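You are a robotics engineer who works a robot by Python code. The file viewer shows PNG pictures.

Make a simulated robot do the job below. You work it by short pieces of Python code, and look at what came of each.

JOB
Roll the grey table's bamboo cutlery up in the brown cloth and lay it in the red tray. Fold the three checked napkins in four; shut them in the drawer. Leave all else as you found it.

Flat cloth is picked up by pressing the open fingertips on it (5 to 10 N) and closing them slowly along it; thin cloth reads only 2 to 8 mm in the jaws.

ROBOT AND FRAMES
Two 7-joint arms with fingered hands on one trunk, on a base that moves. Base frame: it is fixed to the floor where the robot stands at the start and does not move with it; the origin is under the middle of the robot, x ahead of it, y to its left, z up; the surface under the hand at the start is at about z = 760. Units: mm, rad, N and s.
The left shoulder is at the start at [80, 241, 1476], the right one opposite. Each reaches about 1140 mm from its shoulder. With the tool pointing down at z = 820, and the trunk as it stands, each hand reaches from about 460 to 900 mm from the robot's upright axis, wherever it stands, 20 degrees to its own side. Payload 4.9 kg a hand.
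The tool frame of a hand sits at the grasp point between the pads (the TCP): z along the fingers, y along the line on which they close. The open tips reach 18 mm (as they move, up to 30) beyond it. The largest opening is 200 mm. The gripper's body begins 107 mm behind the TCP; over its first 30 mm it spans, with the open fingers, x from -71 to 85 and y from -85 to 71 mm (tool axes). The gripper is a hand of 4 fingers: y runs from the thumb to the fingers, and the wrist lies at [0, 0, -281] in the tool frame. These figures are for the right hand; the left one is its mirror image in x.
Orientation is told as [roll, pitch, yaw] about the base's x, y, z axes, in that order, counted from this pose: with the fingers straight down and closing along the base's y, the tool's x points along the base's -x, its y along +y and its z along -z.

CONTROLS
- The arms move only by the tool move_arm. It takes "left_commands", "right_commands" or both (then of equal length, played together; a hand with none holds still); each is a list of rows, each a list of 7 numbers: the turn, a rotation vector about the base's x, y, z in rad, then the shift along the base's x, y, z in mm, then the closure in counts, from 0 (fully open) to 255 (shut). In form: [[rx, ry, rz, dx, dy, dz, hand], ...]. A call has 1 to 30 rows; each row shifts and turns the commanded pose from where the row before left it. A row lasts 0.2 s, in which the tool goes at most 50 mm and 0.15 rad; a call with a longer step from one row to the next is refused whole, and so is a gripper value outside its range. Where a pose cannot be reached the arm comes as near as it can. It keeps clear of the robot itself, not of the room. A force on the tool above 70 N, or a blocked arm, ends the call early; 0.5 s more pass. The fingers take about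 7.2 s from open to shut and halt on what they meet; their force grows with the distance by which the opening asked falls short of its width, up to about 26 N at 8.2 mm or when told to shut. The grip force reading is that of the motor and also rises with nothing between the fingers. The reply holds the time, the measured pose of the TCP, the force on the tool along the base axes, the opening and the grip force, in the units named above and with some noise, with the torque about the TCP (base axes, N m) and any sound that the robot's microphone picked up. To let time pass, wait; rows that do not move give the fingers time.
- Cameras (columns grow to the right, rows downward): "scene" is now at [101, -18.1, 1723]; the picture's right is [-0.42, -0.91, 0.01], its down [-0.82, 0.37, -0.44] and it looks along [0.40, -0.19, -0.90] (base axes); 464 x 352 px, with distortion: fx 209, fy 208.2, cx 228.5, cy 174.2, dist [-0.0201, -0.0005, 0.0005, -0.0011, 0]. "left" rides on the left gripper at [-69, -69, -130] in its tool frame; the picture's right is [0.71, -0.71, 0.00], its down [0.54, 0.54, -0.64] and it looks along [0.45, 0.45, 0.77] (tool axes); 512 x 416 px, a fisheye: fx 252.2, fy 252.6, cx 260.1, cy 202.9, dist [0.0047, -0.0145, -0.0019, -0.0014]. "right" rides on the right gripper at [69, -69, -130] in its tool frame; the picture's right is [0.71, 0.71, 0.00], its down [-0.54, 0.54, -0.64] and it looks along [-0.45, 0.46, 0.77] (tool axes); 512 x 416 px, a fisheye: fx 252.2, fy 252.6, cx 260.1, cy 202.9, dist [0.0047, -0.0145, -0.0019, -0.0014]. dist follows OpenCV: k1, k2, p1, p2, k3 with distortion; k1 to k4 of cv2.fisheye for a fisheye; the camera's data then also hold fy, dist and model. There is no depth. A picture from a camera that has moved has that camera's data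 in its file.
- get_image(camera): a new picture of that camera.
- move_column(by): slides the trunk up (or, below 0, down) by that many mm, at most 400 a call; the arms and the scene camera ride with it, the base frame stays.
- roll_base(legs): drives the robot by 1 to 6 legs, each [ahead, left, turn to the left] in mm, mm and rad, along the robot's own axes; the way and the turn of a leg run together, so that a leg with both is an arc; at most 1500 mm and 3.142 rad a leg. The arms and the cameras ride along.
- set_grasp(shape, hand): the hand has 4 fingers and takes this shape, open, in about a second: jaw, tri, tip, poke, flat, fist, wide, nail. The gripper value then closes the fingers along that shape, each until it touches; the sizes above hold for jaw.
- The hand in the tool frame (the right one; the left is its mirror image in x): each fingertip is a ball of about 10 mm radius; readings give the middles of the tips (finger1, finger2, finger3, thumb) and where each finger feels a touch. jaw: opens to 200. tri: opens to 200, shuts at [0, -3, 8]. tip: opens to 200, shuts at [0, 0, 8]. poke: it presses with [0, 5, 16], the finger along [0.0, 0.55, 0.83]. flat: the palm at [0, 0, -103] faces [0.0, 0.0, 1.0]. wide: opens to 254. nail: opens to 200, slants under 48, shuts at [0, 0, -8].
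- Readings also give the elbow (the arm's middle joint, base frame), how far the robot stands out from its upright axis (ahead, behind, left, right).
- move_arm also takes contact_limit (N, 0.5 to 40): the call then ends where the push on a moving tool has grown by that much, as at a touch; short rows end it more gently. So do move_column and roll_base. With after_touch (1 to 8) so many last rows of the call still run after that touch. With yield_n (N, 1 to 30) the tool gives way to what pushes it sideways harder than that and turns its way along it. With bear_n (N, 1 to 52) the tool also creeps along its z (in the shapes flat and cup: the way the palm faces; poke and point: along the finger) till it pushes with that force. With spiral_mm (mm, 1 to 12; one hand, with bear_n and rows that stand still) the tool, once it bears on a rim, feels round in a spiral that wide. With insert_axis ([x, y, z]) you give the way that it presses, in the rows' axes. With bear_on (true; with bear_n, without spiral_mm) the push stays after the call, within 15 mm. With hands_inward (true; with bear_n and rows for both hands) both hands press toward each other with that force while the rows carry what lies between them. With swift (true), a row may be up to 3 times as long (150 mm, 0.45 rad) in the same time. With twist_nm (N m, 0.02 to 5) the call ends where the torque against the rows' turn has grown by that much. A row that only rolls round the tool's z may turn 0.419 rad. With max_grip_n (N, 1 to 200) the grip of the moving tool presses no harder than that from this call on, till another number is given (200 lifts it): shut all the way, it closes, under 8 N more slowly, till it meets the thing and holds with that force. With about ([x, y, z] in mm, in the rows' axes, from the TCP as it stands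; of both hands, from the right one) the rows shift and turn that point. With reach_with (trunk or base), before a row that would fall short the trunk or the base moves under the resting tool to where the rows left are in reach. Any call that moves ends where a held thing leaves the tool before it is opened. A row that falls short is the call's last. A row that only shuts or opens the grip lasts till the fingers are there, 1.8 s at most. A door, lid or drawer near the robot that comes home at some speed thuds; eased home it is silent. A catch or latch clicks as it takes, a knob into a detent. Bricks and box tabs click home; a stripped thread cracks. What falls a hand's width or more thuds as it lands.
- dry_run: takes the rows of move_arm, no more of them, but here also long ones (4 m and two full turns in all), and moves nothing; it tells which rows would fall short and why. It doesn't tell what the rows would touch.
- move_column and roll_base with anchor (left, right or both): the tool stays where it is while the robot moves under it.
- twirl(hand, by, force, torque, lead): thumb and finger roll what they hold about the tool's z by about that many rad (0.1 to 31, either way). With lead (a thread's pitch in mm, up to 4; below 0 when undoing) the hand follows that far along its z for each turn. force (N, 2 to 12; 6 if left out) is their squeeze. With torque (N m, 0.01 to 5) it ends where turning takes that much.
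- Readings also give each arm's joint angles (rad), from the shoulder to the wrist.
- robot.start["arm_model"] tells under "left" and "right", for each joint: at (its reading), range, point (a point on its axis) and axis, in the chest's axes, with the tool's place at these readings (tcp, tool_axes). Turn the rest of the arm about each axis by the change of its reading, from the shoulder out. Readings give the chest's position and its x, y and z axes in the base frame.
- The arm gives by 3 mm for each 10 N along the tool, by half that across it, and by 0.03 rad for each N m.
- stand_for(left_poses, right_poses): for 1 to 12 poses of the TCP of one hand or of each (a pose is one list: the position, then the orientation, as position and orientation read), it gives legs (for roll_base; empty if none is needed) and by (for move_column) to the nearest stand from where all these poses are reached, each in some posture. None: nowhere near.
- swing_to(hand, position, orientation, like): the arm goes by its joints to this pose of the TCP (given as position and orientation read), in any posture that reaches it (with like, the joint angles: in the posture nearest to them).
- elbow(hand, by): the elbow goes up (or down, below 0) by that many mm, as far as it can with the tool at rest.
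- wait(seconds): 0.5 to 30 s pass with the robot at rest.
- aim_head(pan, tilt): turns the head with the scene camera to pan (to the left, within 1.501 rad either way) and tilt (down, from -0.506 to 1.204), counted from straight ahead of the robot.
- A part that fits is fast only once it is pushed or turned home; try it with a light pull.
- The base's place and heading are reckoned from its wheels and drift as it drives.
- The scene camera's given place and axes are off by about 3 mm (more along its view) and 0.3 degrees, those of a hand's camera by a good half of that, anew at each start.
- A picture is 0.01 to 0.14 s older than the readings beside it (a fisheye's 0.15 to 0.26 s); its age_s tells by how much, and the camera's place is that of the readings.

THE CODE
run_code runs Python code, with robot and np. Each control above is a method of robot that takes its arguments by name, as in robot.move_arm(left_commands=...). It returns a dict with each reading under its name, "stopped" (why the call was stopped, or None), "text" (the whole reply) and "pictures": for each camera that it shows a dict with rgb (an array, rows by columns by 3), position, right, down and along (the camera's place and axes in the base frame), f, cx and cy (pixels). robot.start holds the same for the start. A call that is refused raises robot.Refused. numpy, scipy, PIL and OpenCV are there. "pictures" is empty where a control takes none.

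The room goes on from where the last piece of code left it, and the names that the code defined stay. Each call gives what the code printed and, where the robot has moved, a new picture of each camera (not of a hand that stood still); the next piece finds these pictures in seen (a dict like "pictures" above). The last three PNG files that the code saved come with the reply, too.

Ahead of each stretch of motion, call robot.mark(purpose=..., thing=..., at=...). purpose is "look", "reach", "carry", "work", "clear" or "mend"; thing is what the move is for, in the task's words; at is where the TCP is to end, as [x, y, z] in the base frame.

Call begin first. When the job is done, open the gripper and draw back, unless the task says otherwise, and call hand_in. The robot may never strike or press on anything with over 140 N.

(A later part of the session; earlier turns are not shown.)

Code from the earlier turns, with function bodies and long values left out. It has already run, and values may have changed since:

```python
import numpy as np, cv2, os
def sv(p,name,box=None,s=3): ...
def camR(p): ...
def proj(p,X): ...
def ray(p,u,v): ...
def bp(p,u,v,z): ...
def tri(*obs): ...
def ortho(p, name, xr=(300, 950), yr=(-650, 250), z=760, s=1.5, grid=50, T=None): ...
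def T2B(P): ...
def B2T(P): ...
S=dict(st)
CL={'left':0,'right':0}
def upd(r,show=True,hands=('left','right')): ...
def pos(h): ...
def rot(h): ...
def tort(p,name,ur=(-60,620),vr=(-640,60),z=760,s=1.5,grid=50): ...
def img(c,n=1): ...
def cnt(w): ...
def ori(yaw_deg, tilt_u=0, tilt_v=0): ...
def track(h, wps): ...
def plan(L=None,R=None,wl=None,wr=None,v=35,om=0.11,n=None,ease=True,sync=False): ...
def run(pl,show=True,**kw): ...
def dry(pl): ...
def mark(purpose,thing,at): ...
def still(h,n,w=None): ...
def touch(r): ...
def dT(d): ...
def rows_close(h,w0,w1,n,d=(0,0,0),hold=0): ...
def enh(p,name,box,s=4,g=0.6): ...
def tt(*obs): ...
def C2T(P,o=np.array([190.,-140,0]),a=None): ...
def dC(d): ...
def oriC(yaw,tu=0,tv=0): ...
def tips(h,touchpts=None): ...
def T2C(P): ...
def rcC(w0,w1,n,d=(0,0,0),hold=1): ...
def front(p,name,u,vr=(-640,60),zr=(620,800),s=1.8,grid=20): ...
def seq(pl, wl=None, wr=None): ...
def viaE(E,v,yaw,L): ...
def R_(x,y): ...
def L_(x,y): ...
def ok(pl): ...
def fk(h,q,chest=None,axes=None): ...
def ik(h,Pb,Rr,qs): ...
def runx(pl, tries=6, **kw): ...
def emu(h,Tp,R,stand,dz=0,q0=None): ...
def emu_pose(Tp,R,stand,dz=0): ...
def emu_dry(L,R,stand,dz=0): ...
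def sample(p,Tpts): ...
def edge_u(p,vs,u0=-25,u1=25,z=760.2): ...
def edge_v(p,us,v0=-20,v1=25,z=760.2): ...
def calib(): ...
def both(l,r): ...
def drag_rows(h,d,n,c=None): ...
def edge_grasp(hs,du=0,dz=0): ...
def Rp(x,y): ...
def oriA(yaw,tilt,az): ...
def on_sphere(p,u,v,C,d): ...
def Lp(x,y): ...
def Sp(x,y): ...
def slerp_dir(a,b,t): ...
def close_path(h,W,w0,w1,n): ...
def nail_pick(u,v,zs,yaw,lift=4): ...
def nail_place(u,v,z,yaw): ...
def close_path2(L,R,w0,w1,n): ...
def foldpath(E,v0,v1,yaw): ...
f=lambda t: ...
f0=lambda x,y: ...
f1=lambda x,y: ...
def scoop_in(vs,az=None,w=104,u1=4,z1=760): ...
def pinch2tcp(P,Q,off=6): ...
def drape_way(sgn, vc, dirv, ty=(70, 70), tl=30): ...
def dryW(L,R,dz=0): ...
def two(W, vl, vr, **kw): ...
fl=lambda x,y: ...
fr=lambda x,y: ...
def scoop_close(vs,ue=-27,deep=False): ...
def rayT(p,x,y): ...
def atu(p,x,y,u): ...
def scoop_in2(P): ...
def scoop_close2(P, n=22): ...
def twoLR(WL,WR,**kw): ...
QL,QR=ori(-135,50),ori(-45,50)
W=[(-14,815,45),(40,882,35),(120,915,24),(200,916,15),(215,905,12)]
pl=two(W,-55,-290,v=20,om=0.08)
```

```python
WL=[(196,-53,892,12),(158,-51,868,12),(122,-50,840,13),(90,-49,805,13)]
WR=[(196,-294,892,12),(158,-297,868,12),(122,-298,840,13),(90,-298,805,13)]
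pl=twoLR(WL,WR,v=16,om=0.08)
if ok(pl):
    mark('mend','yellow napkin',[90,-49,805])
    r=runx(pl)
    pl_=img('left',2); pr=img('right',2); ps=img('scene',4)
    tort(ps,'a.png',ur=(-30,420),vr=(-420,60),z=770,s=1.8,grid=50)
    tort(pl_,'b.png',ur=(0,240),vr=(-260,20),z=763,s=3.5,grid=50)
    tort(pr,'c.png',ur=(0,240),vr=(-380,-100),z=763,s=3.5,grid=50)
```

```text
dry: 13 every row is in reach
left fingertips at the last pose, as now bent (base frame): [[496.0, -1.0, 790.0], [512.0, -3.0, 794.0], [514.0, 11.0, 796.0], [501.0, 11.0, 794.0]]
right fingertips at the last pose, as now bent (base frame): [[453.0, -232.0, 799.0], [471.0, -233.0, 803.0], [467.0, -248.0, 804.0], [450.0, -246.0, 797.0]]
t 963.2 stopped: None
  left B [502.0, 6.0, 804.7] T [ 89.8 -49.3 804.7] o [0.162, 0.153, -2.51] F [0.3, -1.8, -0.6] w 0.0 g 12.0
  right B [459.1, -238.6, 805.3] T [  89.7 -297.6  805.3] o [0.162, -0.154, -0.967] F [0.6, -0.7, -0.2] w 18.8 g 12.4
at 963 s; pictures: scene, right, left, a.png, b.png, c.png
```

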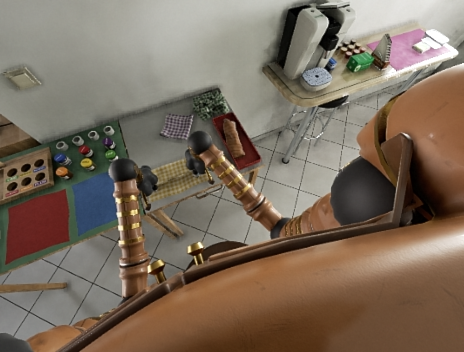

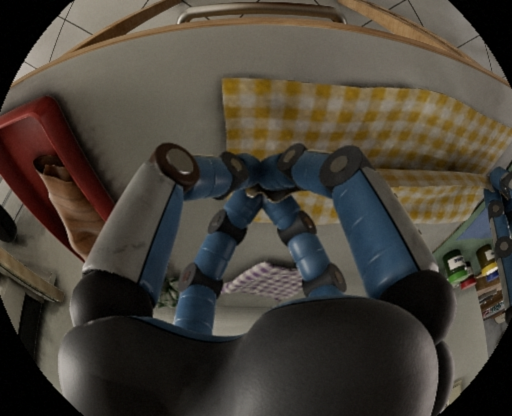

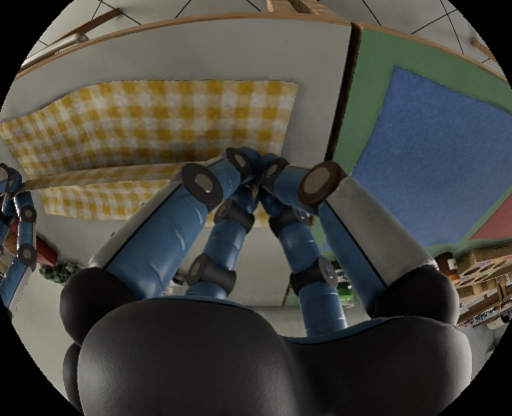

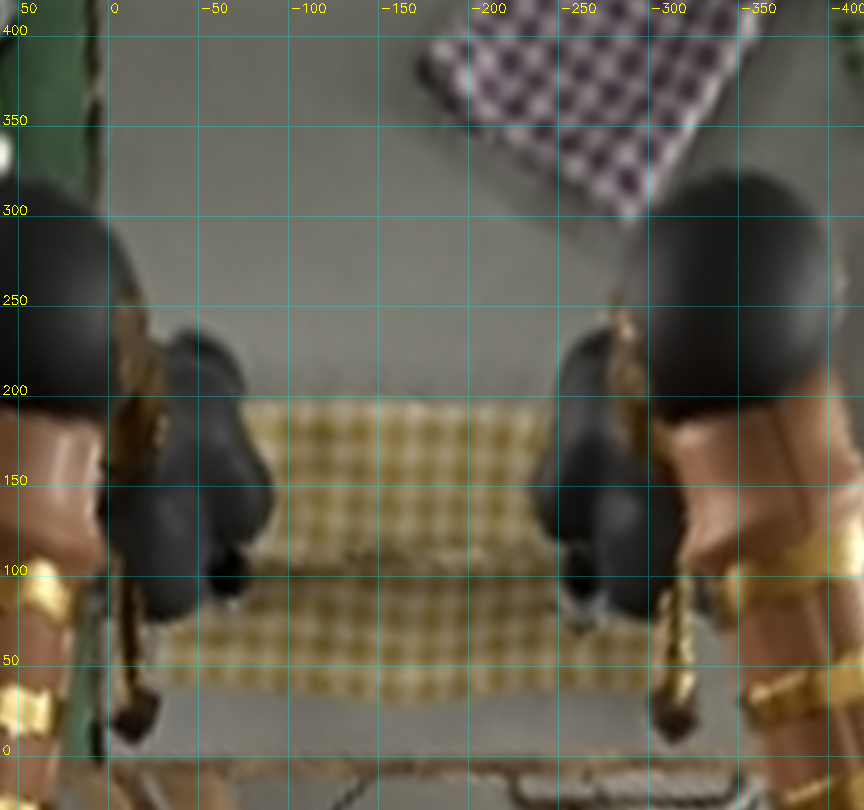

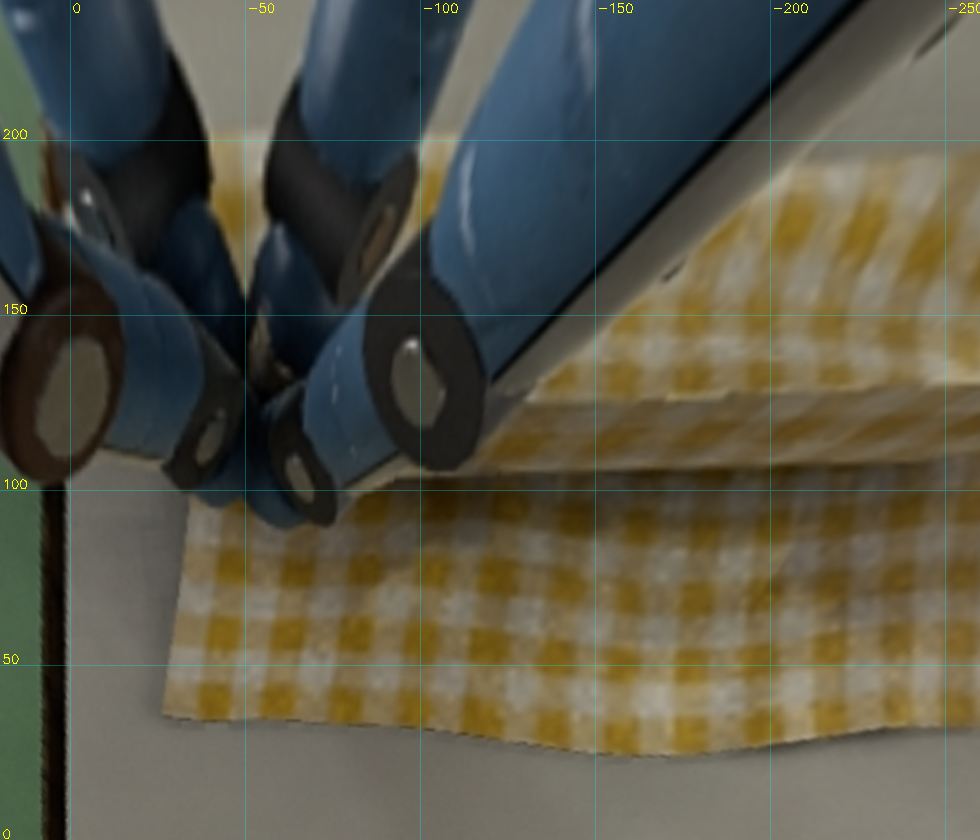

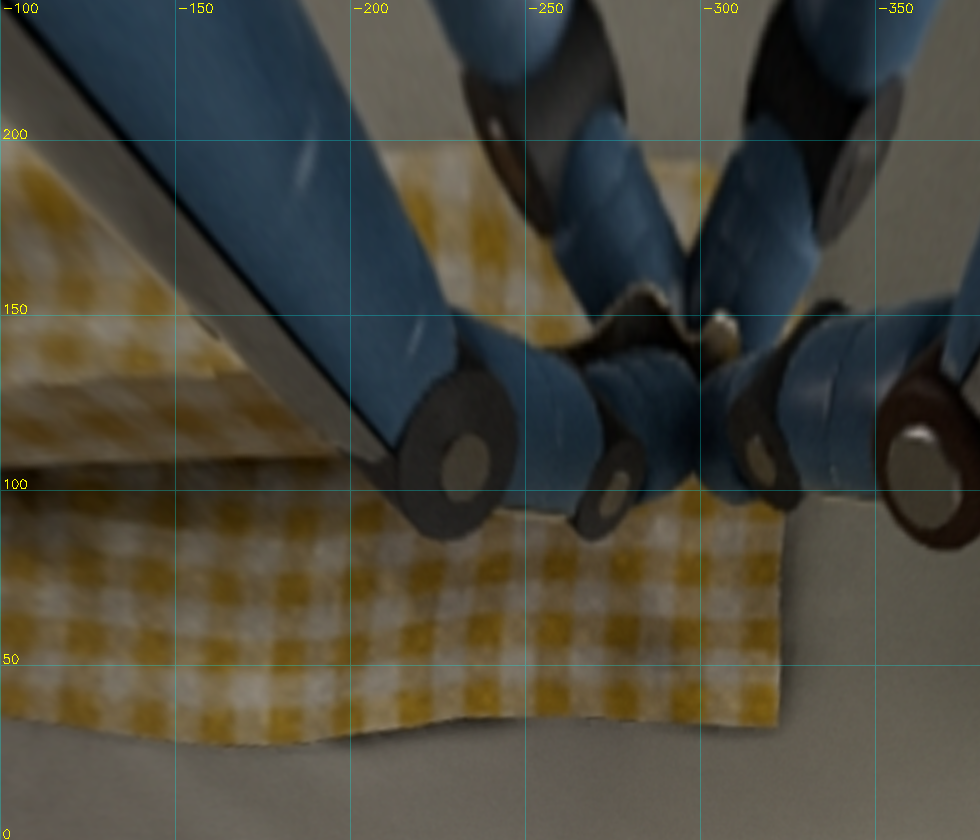

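```python
pl=twoLR([(73,-48,802,13),(62,-48,791,12)],[(72,-299,802,13),(62,-299,791,12)],n=4,ease=False)
l=pl['left_commands']+rows_close('left',4,56,9,d=(-9,0,10))
rr=pl['right_commands']+rows_close('right',19,56,9,d=(-9,0,10))
pl=both(l,rr)
if ok(pl):
    mark('mend','yellow napkin',[62,-48,791])
    r=runx(pl)
    pl=plan(L=[([36,-45,806],ori(-135,12)),([18,-25,835],ori(-135,14)),([5,25,880],ori(-135,18))],
        R=[([36,-300,807],ori(-45,12)),([30,-285,835],ori(-45,10)),([60,-235,868],ori(-45,6))],wl=70,wr=100,v=18,om=0.08,sync=True)
    for h in ('left','right'):
        for i in range(3): pl[h+'_commands'][i][6]=CL[h]
    if ok(pl):
        mark('clear','yellow napkin',[5,25,880])
        r=runx(pl)
    pl_=img('left',2); pr=img('right',2); ps=img('scene',4)
    tort(ps,'a.png',ur=(-30,420),vr=(-420,60),z=770,s=1.8,grid=50)
    tort(pl_,'b.png',ur=(-20,240),vr=(-360,20),z=766,s=2.6,grid=50)
    tort(pr,'c.png',ur=(-20,240),vr=(-360,20),z=766,s=2.6,grid=50)
```

```text
dry: 13 every row is in reach
left fingertips at the last pose, as now bent (base frame): [[459.0, 6.0, 786.0], [476.0, 5.0, 790.0], [478.0, 19.0, 792.0], [465.0, 19.0, 790.0]]
right fingertips at the last pose, as now bent (base frame): [[416.0, -226.0, 795.0], [435.0, -228.0, 799.0], [430.0, -243.0, 799.0], [413.0, -241.0, 793.0]]
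t 966.2 stopped: None
  left B [466.7, 13.5, 801.3] T [ 53.8 -48.  801.3] o [0.148, 0.152, -2.522] F [2.4, -0.9, -1.5] w 56.4 g 0.1
  right B [422.2, -233.4, 800.1] T [  52.4 -298.8  800.1] o [0.152, -0.148, -0.972] F [1.7, -0.3, -1.2] w 57.8 g 0.2
dry: 10 every row is in reach
left fingertips at the last pose, as now bent (base frame): [[404.0, 72.0, 864.0], [453.0, 64.0, 880.0], [462.0, 115.0, 880.0], [413.0, 124.0, 864.0]]
right fingertips at the last pose, as now bent (base frame): [[420.0, -141.0, 858.0], [472.0, -150.0, 863.0], [463.0, -202.0, 863.0], [410.0, -194.0, 858.0]]
t 969.4 stopped: None
  left B [430.8, 93.9, 879.7] T [  4.6  25.1 879.7] o [0.227, 0.223, -2.506] F [1.9, -1.4, -0.8] w 71.0 g 0.0
  right B [440.2, -171.4, 867.8] T [  59.5 -234.7  867.8] o [0.075, -0.077, -0.96] F [-0.7, -1.3, -0.7] w 100.3 g 0.0
at 969 s; pictures: scene, right, left, a.png, b.png, c.png
```

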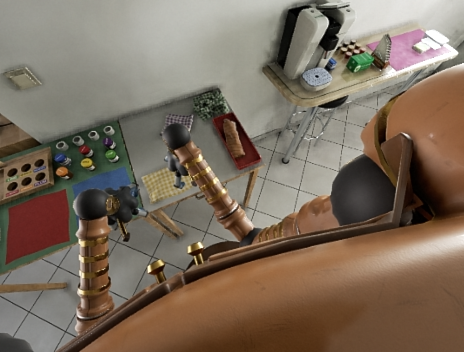

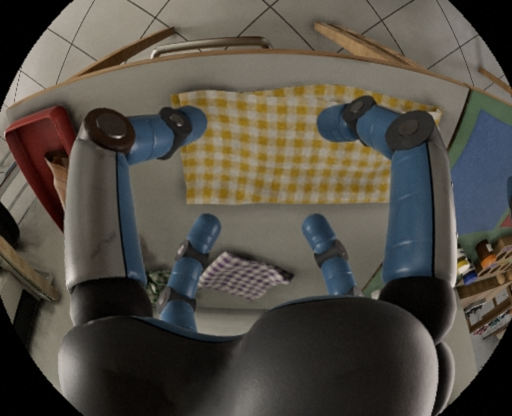

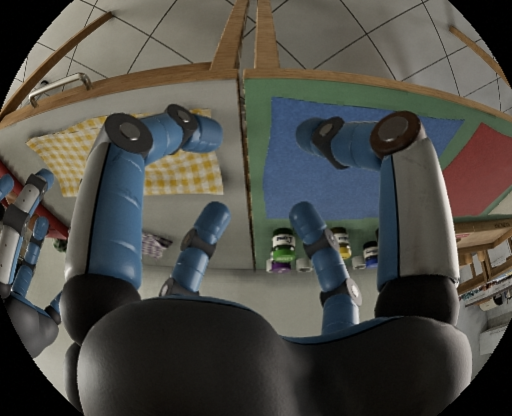

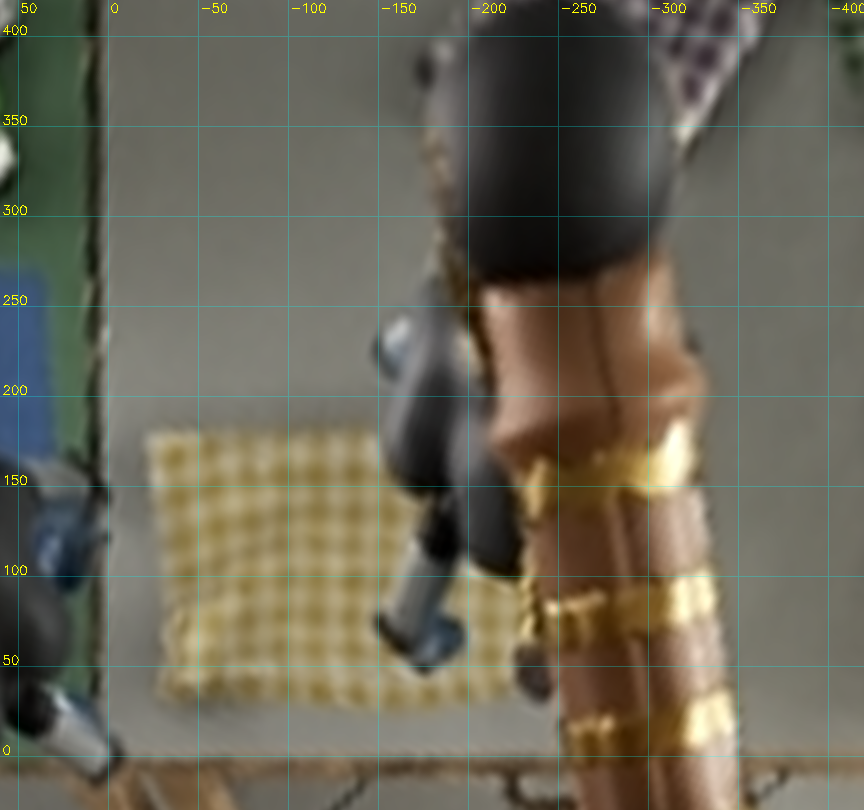

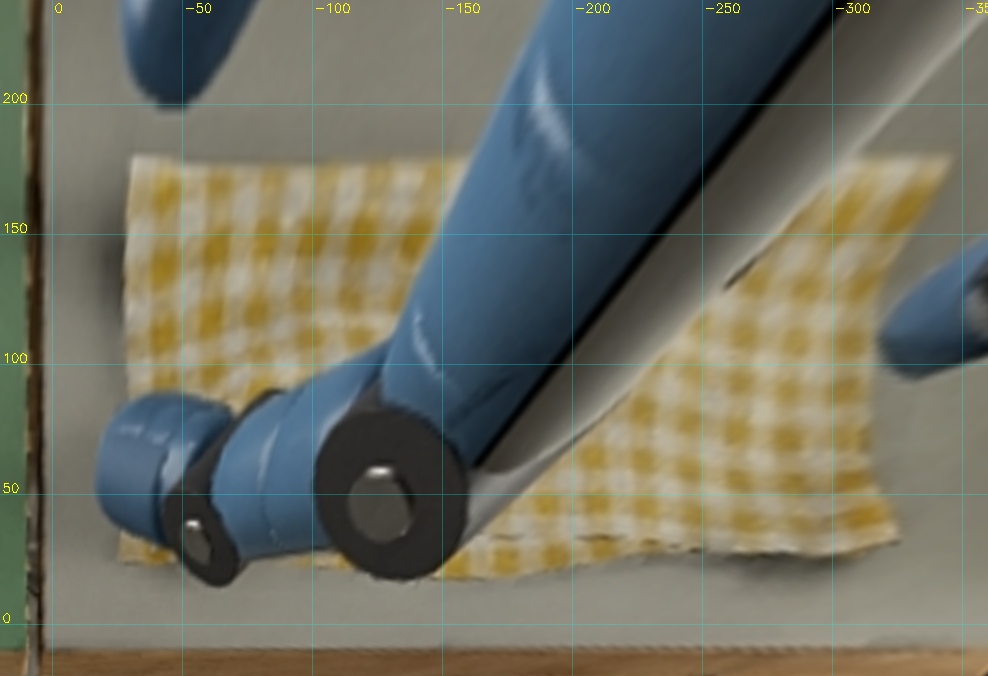

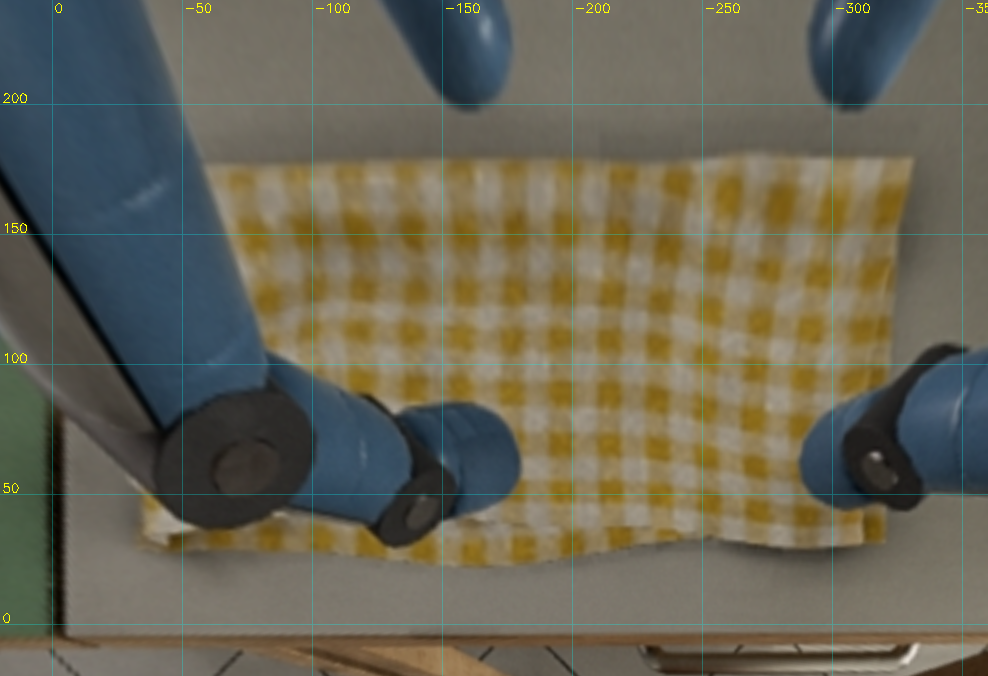

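```python
def rotpath(c0,y0,dy,cm,c1,z=781):
    W=[]
    for f,(u,v) in [(0.12,(c0[0]+0.5*(cm[0]-c0[0]),c0[1])),(0.33,cm),(0.66,(cm[0],cm[1]+0.15*(c1[1]-cm[1]))),(0.9,(cm[0],cm[1]+0.6*(c1[1]-cm[1]))),(1.0,(cm[0]-8,c1[1]))]:
        W.append(([u,v,z],ori(y0+dy*f,0)))
    return W
for y0,dy in ((-45,-94),(-45,94)):
    W=[([90,-190,835],ori(y0,2)),([100,-175,790],ori(y0,0))]+rotpath((100,-175),y0,dy,(152,-175),(107,-100))+[([107,-100,781],ori(y0+dy,0))]
    pl=plan(R=W,L=[([-20,85,890],ori(-135,22))],v=20,om=0.11)
    r=robot.dry_run(**{k:v[:30] for k,v in pl.items()}); print(y0,dy,len(pl['right_commands']),r['text'].split('left fingertips')[0][:500])
print(S['right_joint angles'],S["right joints allow a turn about the tool's z of"])
```

```text
-45 -94 25 every row is in reach

-45 94 25 every row is in reach

[-1.457, 0.188, 1.115, 2.032, -0.222, -1.991, -0.546] [4.887, -2.443]
at 969 s; pictures: scene
```

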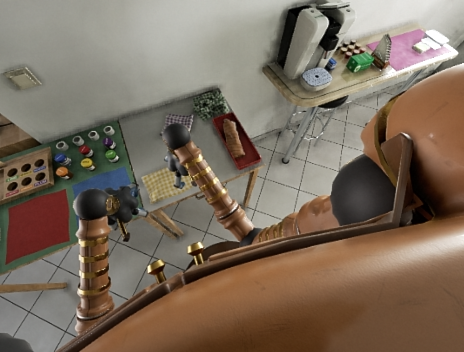

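```python
pl=plan(R=[([90,-190,832],ori(-45,2)),([100,-175,800],ori(-45,0)),([100,-175,785],ori(-45,0))],L=[([-20,85,890],ori(-135,22))],wr=116,wl=90,v=22,om=0.08)
if ok(pl):
    mark('reach','yellow napkin',[100,-175,782])
    r=run(pl)
    pl=plan(R=rotpath((100,-175),-45,94,(152,-175),(107,-105),z=785),v=16,om=0.10)
    pl['right_commands']=still('right',4)['right_commands']+[[*row[:5],0,row[6]] for row in pl['right_commands']]
    print(len(pl['right_commands']))
    if ok(pl):
        mark('work','yellow napkin',[144,-105,782])
        r=run(pl,bear_n=5)
    pl_=img('left',2); pr=img('right',2); ps=img('scene',4)
    tort(ps,'a.png',ur=(-70,420),vr=(-420,60),z=768,s=1.8,grid=50)
    tort(pl_,'b.png',ur=(-70,330),vr=(-300,40),z=766,s=2.3,grid=50)
    tort(pr,'c.png',ur=(-70,330),vr=(-300,40),z=766,s=2.3,grid=50)
```

```text
dry: 8 every row is in reach
left fingertips at the last pose, as now bent (base frame): [[386.0, 131.0, 871.0], [444.0, 121.0, 895.0], [455.0, 183.0, 895.0], [397.0, 192.0, 871.0]]
right fingertips at the last pose, as now bent (base frame): [[457.0, -72.0, 778.0], [539.0, -86.0, 777.0], [525.0, -168.0, 777.0], [442.0, -154.0, 778.0]]
t 972.0 stopped: None
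  left B [417.0, 157.7, 890.1] T [-20.   85.5 890.1] o [0.278, 0.26, -2.489] F [1.9, 0.0, 0.1] w 91.1 g 0.0
  right B [490.4, -119.7, 785.4] T [ 100.  -175.1  785.4] o [-0.005, 0.0, -0.962] F [0.6, -2.8, -1.5] w 115.2 g 0.0
23
dry: 23 every row is in reach
right fingertips at the last pose, as now bent (base frame): [[494.0, -101.0, 778.0], [504.0, -7.0, 778.0], [598.0, -16.0, 777.0], [588.0, -110.0, 777.0]]
t 977.1 stopped: None
  right B [546.3, -59.5, 780.5] T [ 144.7 -106.2  780.5] o [0.002, 0.0, 0.684] F [2.5, -5.0, 4.3] w 115.5 g 0.0
at 977 s; pictures: scene, right, left, a.png, b.png, c.png
```

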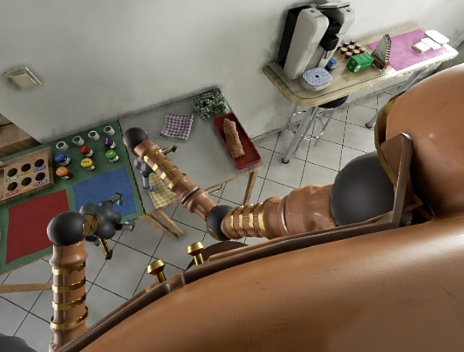

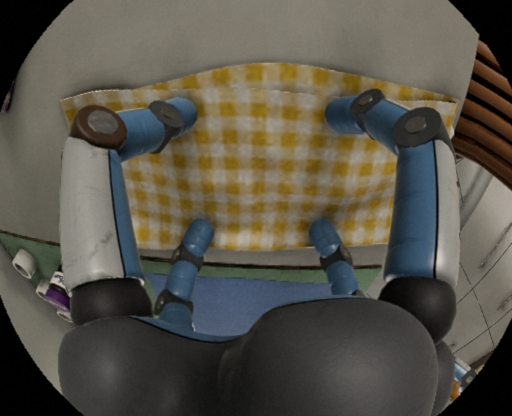

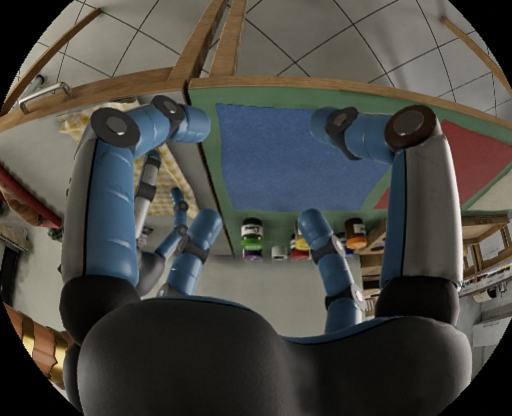

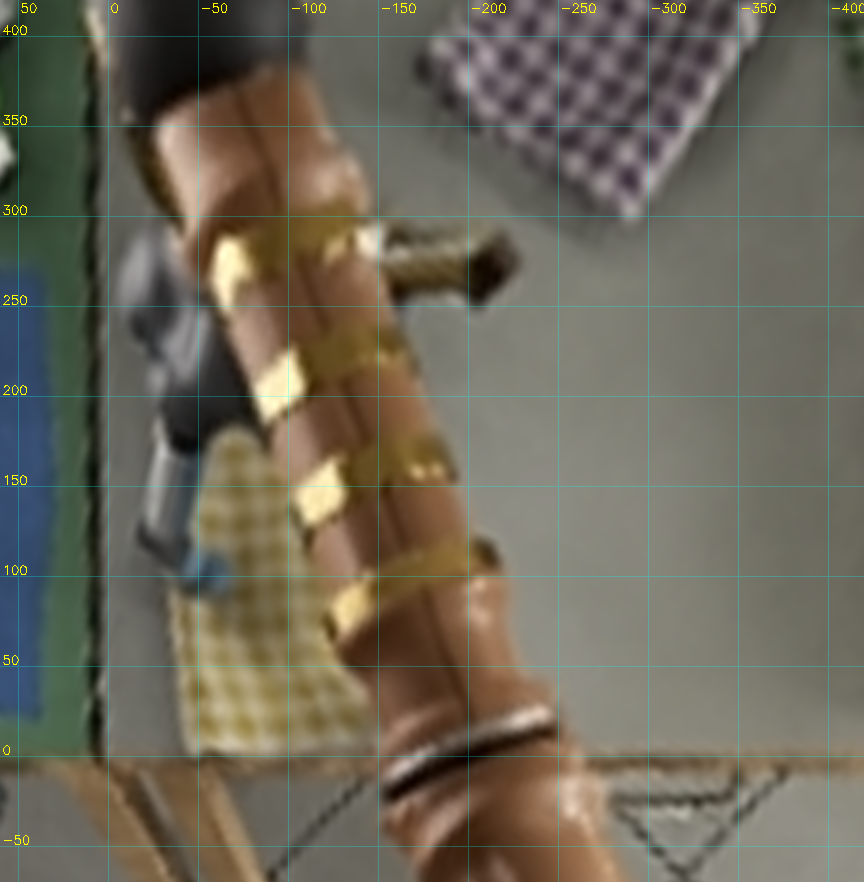

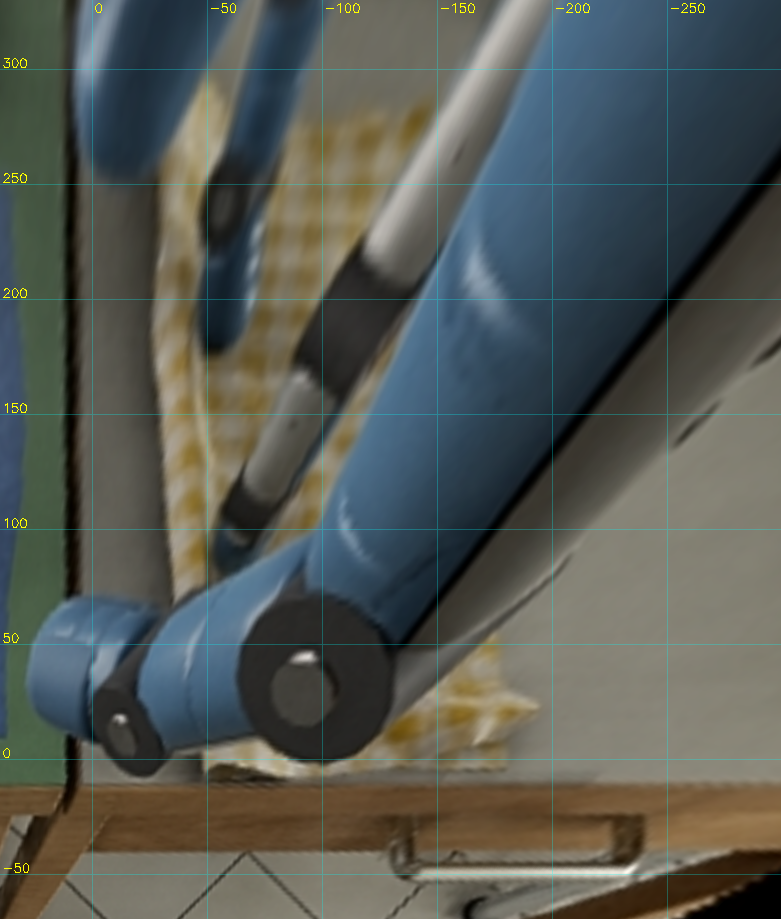

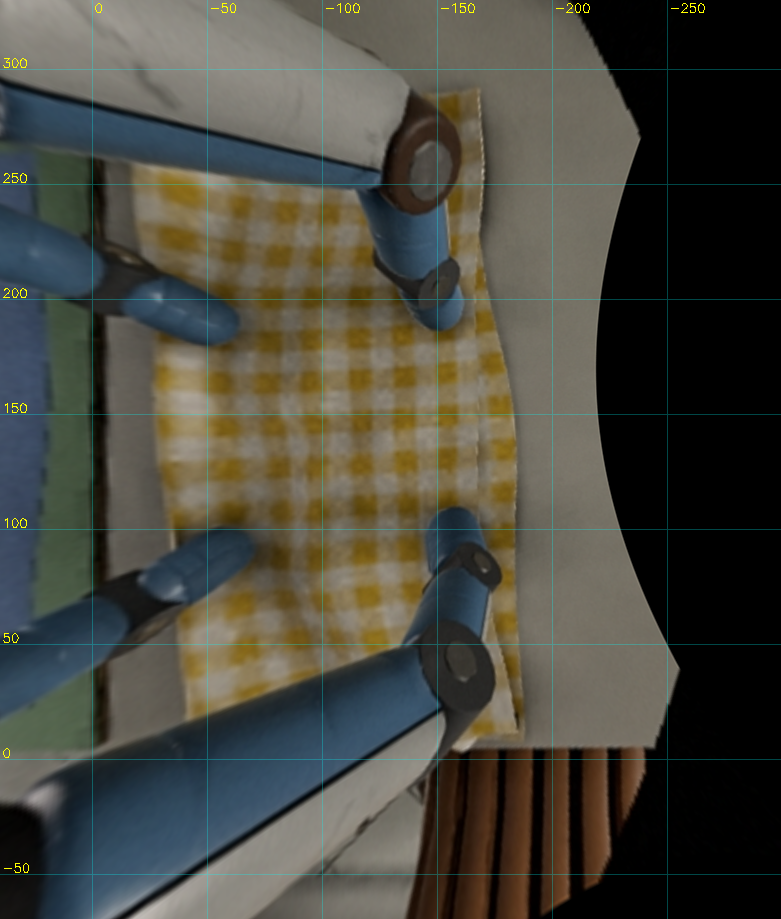

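```python
z=B2T(pos('right'))[2]
pl=plan(R=[([102,-101,z],ori(45.3,0))],v=12,om=0.05)
if ok(pl):
    mark('work','yellow napkin',[102,-101,781])
    r=run(pl,bear_n=5)
    pl=plan(R=[([104,-106,815],ori(44,0)),([120,-220,870],ori(10,4)),([130,-340,890],ori(-30,8))],L=[([-21,80,888],ori(-135,22)),([-24,-10,860],ori(-135,27)),([-24,-106,828],ori(-135,30))],wl=104,wr=70,v=30,om=0.12,sync=True)
    for i in range(2): pl['right_commands'][i][6]=CL['right']
    print(len(pl['left_commands']))
    if ok(pl):
        mark('reach','yellow napkin',[-24,-106,828])
        r=run(pl)
    pl_=img('left',2); pr=img('right',2); ps=img('scene',4)
    tort(ps,'a.png',ur=(-70,420),vr=(-420,60),z=768,s=1.8,grid=50)
    enh(pl_,'b.png',(130,60,400,270),s=4,g=0.8)
    tort(pr,'c.png',ur=(-70,330),vr=(-300,40),z=766,s=2.3,grid=50)
```

```text
dry: 6 every row is in reach
right fingertips at the last pose, as now bent (base frame): [[450.0, -85.0, 771.0], [465.0, 9.0, 771.0], [560.0, -7.0, 770.0], [544.0, -102.0, 770.0]]
t 978.8 stopped: None
  right B [505.0, -46.3, 780.2] T [ 101.8 -100.3  780.2] o [0.0, 0.003, 0.62] F [2.9, -3.4, 7.4] w 116.2 g 0.1
15
dry: 15 every row is in reach
left fingertips at the last pose, as now bent (base frame): [[345.0, -63.0, 801.0], [411.0, -75.0, 841.0], [424.0, 1.0, 841.0], [358.0, 13.0, 802.0]]
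right fingertips at the last pose, as now bent (base frame): [[441.0, -244.0, 872.0], [536.0, -235.0, 885.0], [544.0, -331.0, 888.0], [449.0, -339.0, 875.0]]
t 982.8 stopped: None
  left B [379.6, -30.3, 828.3] T [ -24.5 -106.1  828.3] o [0.391, 0.363, -2.457] F [0.2, 0.8, -1.2] w 104.3 g 0.0
  right B [490.8, -287.0, 888.1] T [ 129.2 -339.8  888.1] o [0.073, -0.124, -0.703] F [1.4, -0.9, -0.8] w 71.0 g 0.0
at 983 s; pictures: scene, right, left, a.png, b.png, c.png
```

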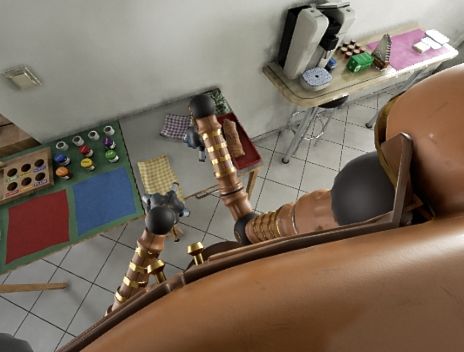

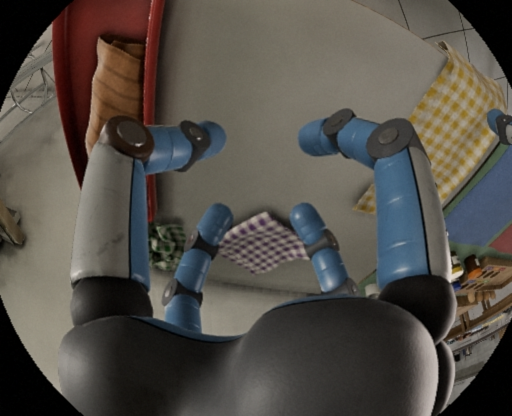

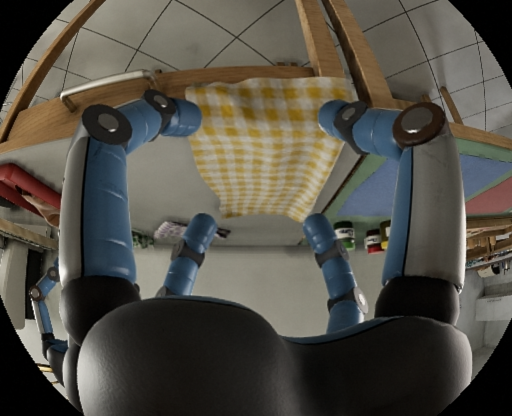

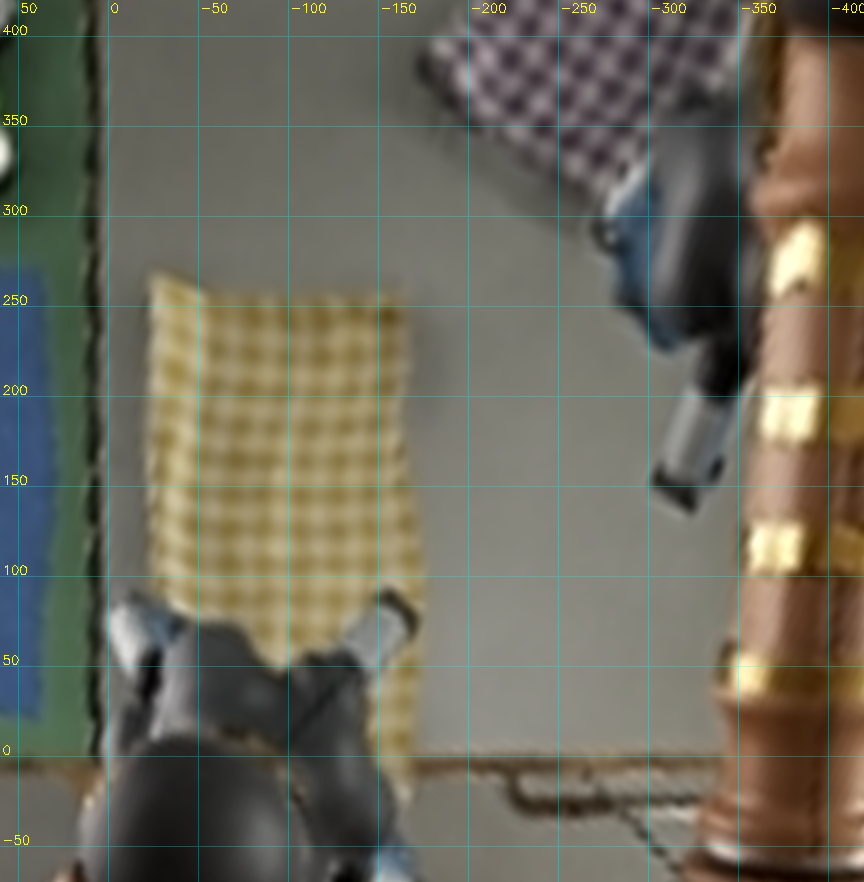

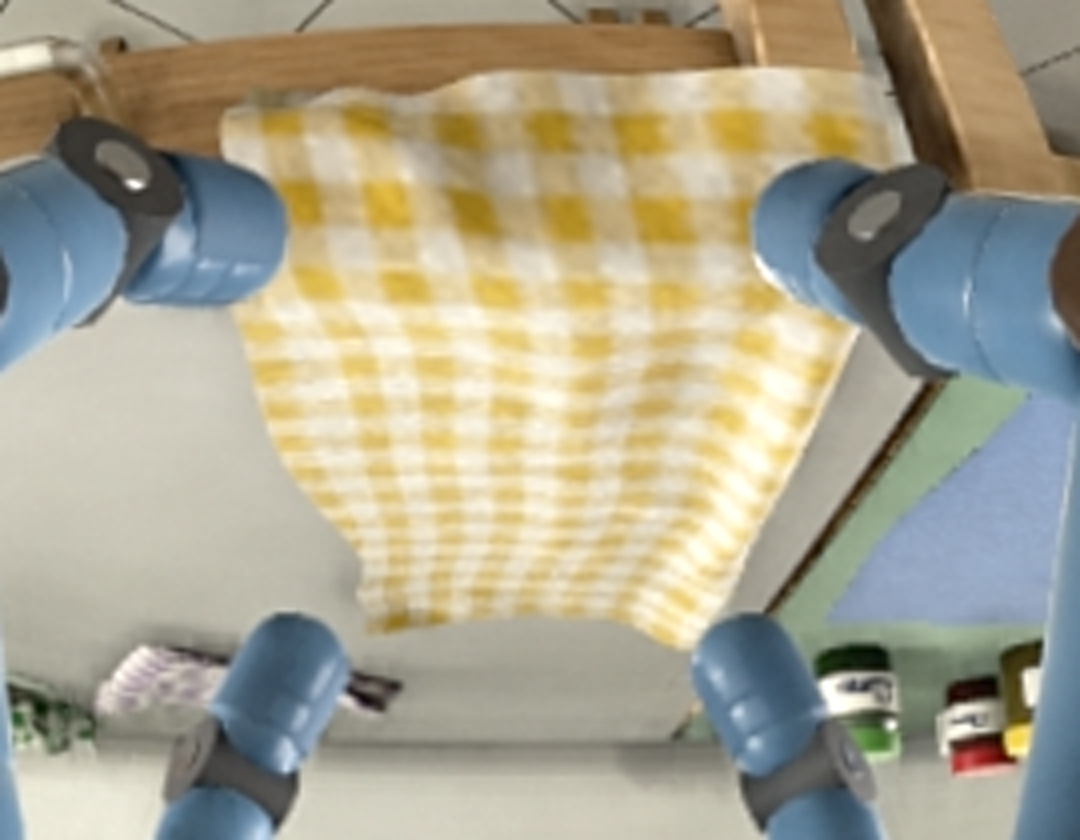

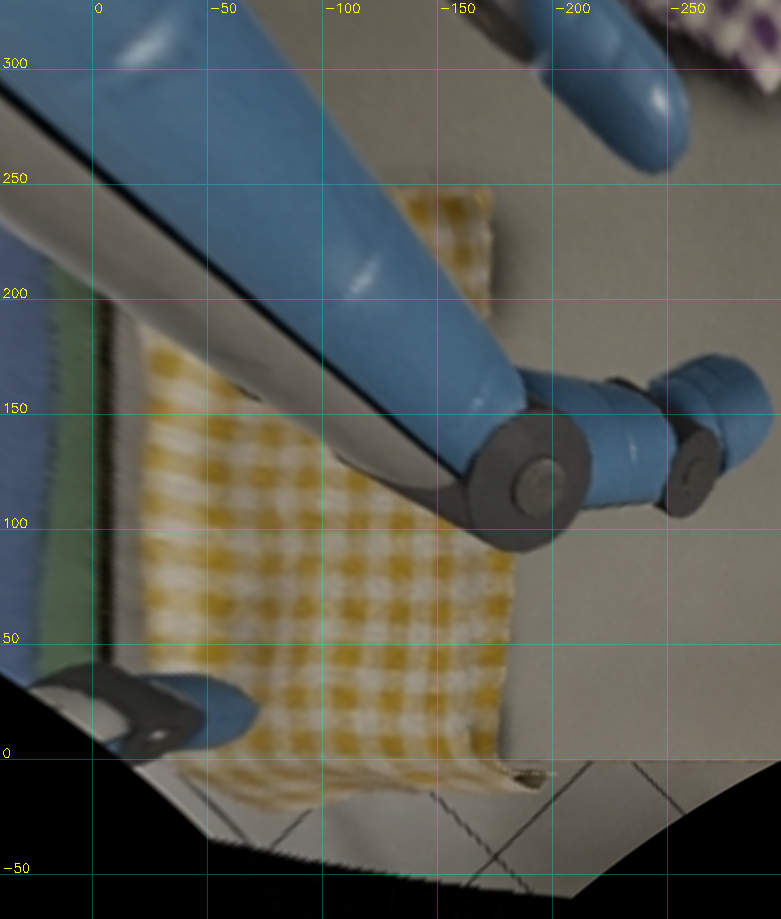

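```python
print([atu(pl_,130+x/4,60+y/4,u).tolist() for x,y in ((225,110),(560,72),(870,72)) for u in (-12,-25)])
pl=scoop_in2({'left':(-100,120,20,748)})
if ok(pl):
    mark('reach','yellow napkin',[20,-100,748])
    r=run(pl)
    pl_=img('left',2)
    enh(pl_,'a.png',(100,40,420,300),s=3,g=0.8)
```

```text
[[-12.0, -174.7, 719.5], [-25.0, -169.2, 733.3], [-12.0, -97.2, 710.9], [-25.0, -97.9, 725.3], [-12.0, -21.0, 703.7], [-25.0, -27.9, 718.7]]
dry: 14 every row is in reach
left fingertips at the last pose, as now bent (base frame): [[397.0, -71.0, 709.0], [452.0, -81.0, 776.0], [466.0, 5.0, 777.0], [411.0, 15.0, 709.0]]
t 985.8 stopped: None
  left B [425.1, -31.9, 747.7] T [ 20.6 -99.8 747.7] o [0.7, 0.576, -2.314] F [1.4, -1.2, -2.1] w 119.1 g 0.1
at 986 s; pictures: scene, left, a.png
```

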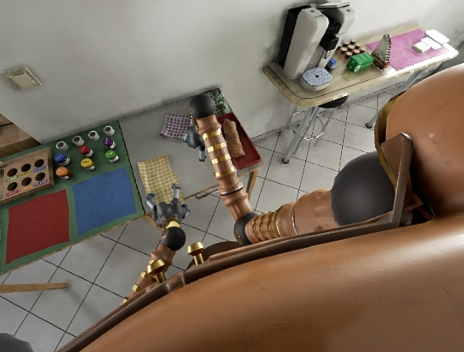

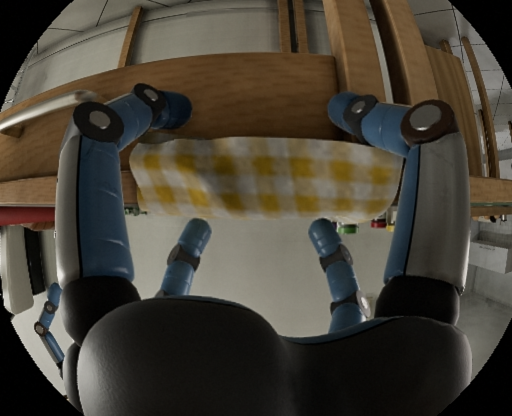

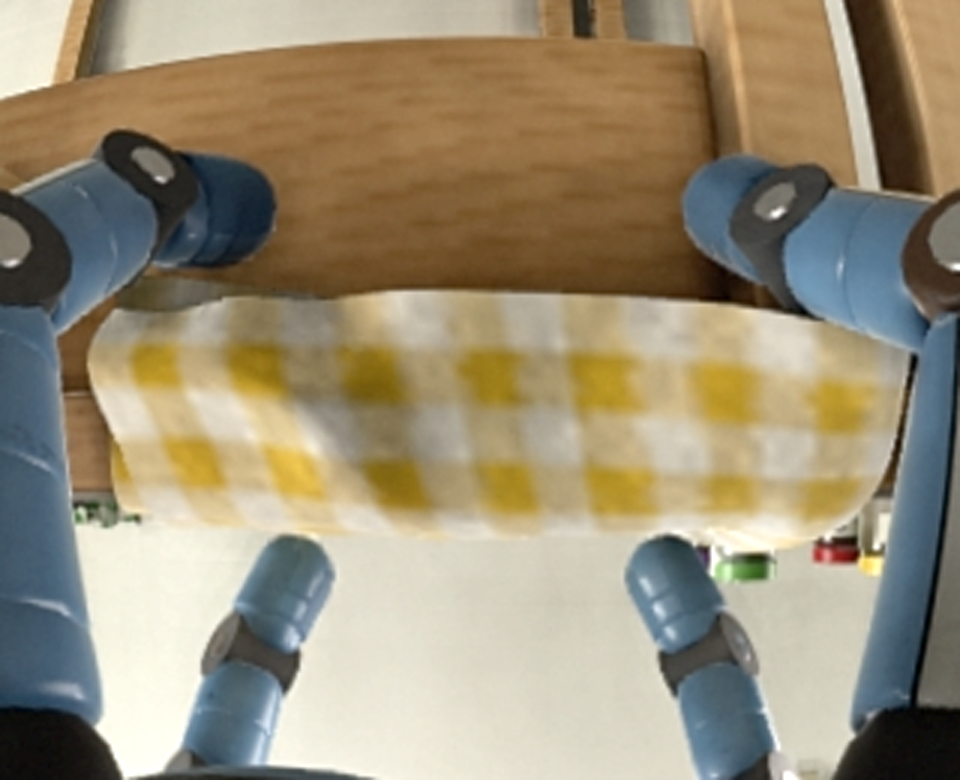

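```python
def scoop_close2(P,n=22,xd=0):
    out={}
    wmax=max(S[h+'_width'] for h in P)
    ws=np.linspace(wmax,0,n+1)[1:]
    for h,(v,e,deep) in P.items():
        f=(e+19)/(-8.0); p=B2T(pos(h)); w0=S[h+'_width']
        K=[(w0+0.01,p[0],p[2])]+([(min(104,w0-0.5),20+xd,755),(93,15.6+xd*0.7,762),(82,3,764.5)] if deep else [])+[(70,-4-f,771.5),(40,-10.5-4*f,778),(20,-15-6*f,780),(0,e,779)]
        Kw=np.array([k[0] for k in K])[::-1]; Ku=np.array([k[1] for k in K])[::-1]; Kz=np.array([k[2] for k in K])[::-1]
        rows=[]
        for w in ws:
            w=min(w,w0)
            q=np.array([np.interp(w,Kw,Ku),v,np.interp(w,Kw,Kz)])
            rows.append([0,0,0]+dT(q-p)+[cnt(w) if w>0.5 else 255]); p=q
        rows.append([0,0,0,0,0,0,255])
        out[h+'_commands']=rows
    return out
pl=scoop_close2({'left':(-100,-27,True)},n=23,xd=4)
if ok(pl):
    mark('reach','yellow napkin',[-27,-100,779])
    r=runx(pl,max_grip_n=12)
    pl_=img('left',2); pr=img('right',2); ps=img('scene',4)
    enh(pl_,'a.png',(100,60,420,270),s=3.3,g=0.8)
    tort(ps,'b.png',ur=(-70,420),vr=(-420,60),z=768,s=1.8,grid=50)
    tort(pr,'c.png',ur=(-70,330),vr=(-300,40),z=766,s=2.3,grid=50)
```

```text
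dry: 24 every row is in reach
left fingertips at the last pose, as now bent (base frame): [[345.0, -67.0, 736.0], [407.0, -78.0, 811.0], [424.0, 18.0, 811.0], [362.0, 30.0, 736.0]]
t 991.2 stopped: None
  left B [378.6, -23.4, 779.0] T [-26.7 -99.5 779. ] o [0.7, 0.576, -2.314] F [3.4, -2.1, -1.9] w 27.1 g 5.5
at 991 s; pictures: scene, left, a.png, b.png, c.png
```

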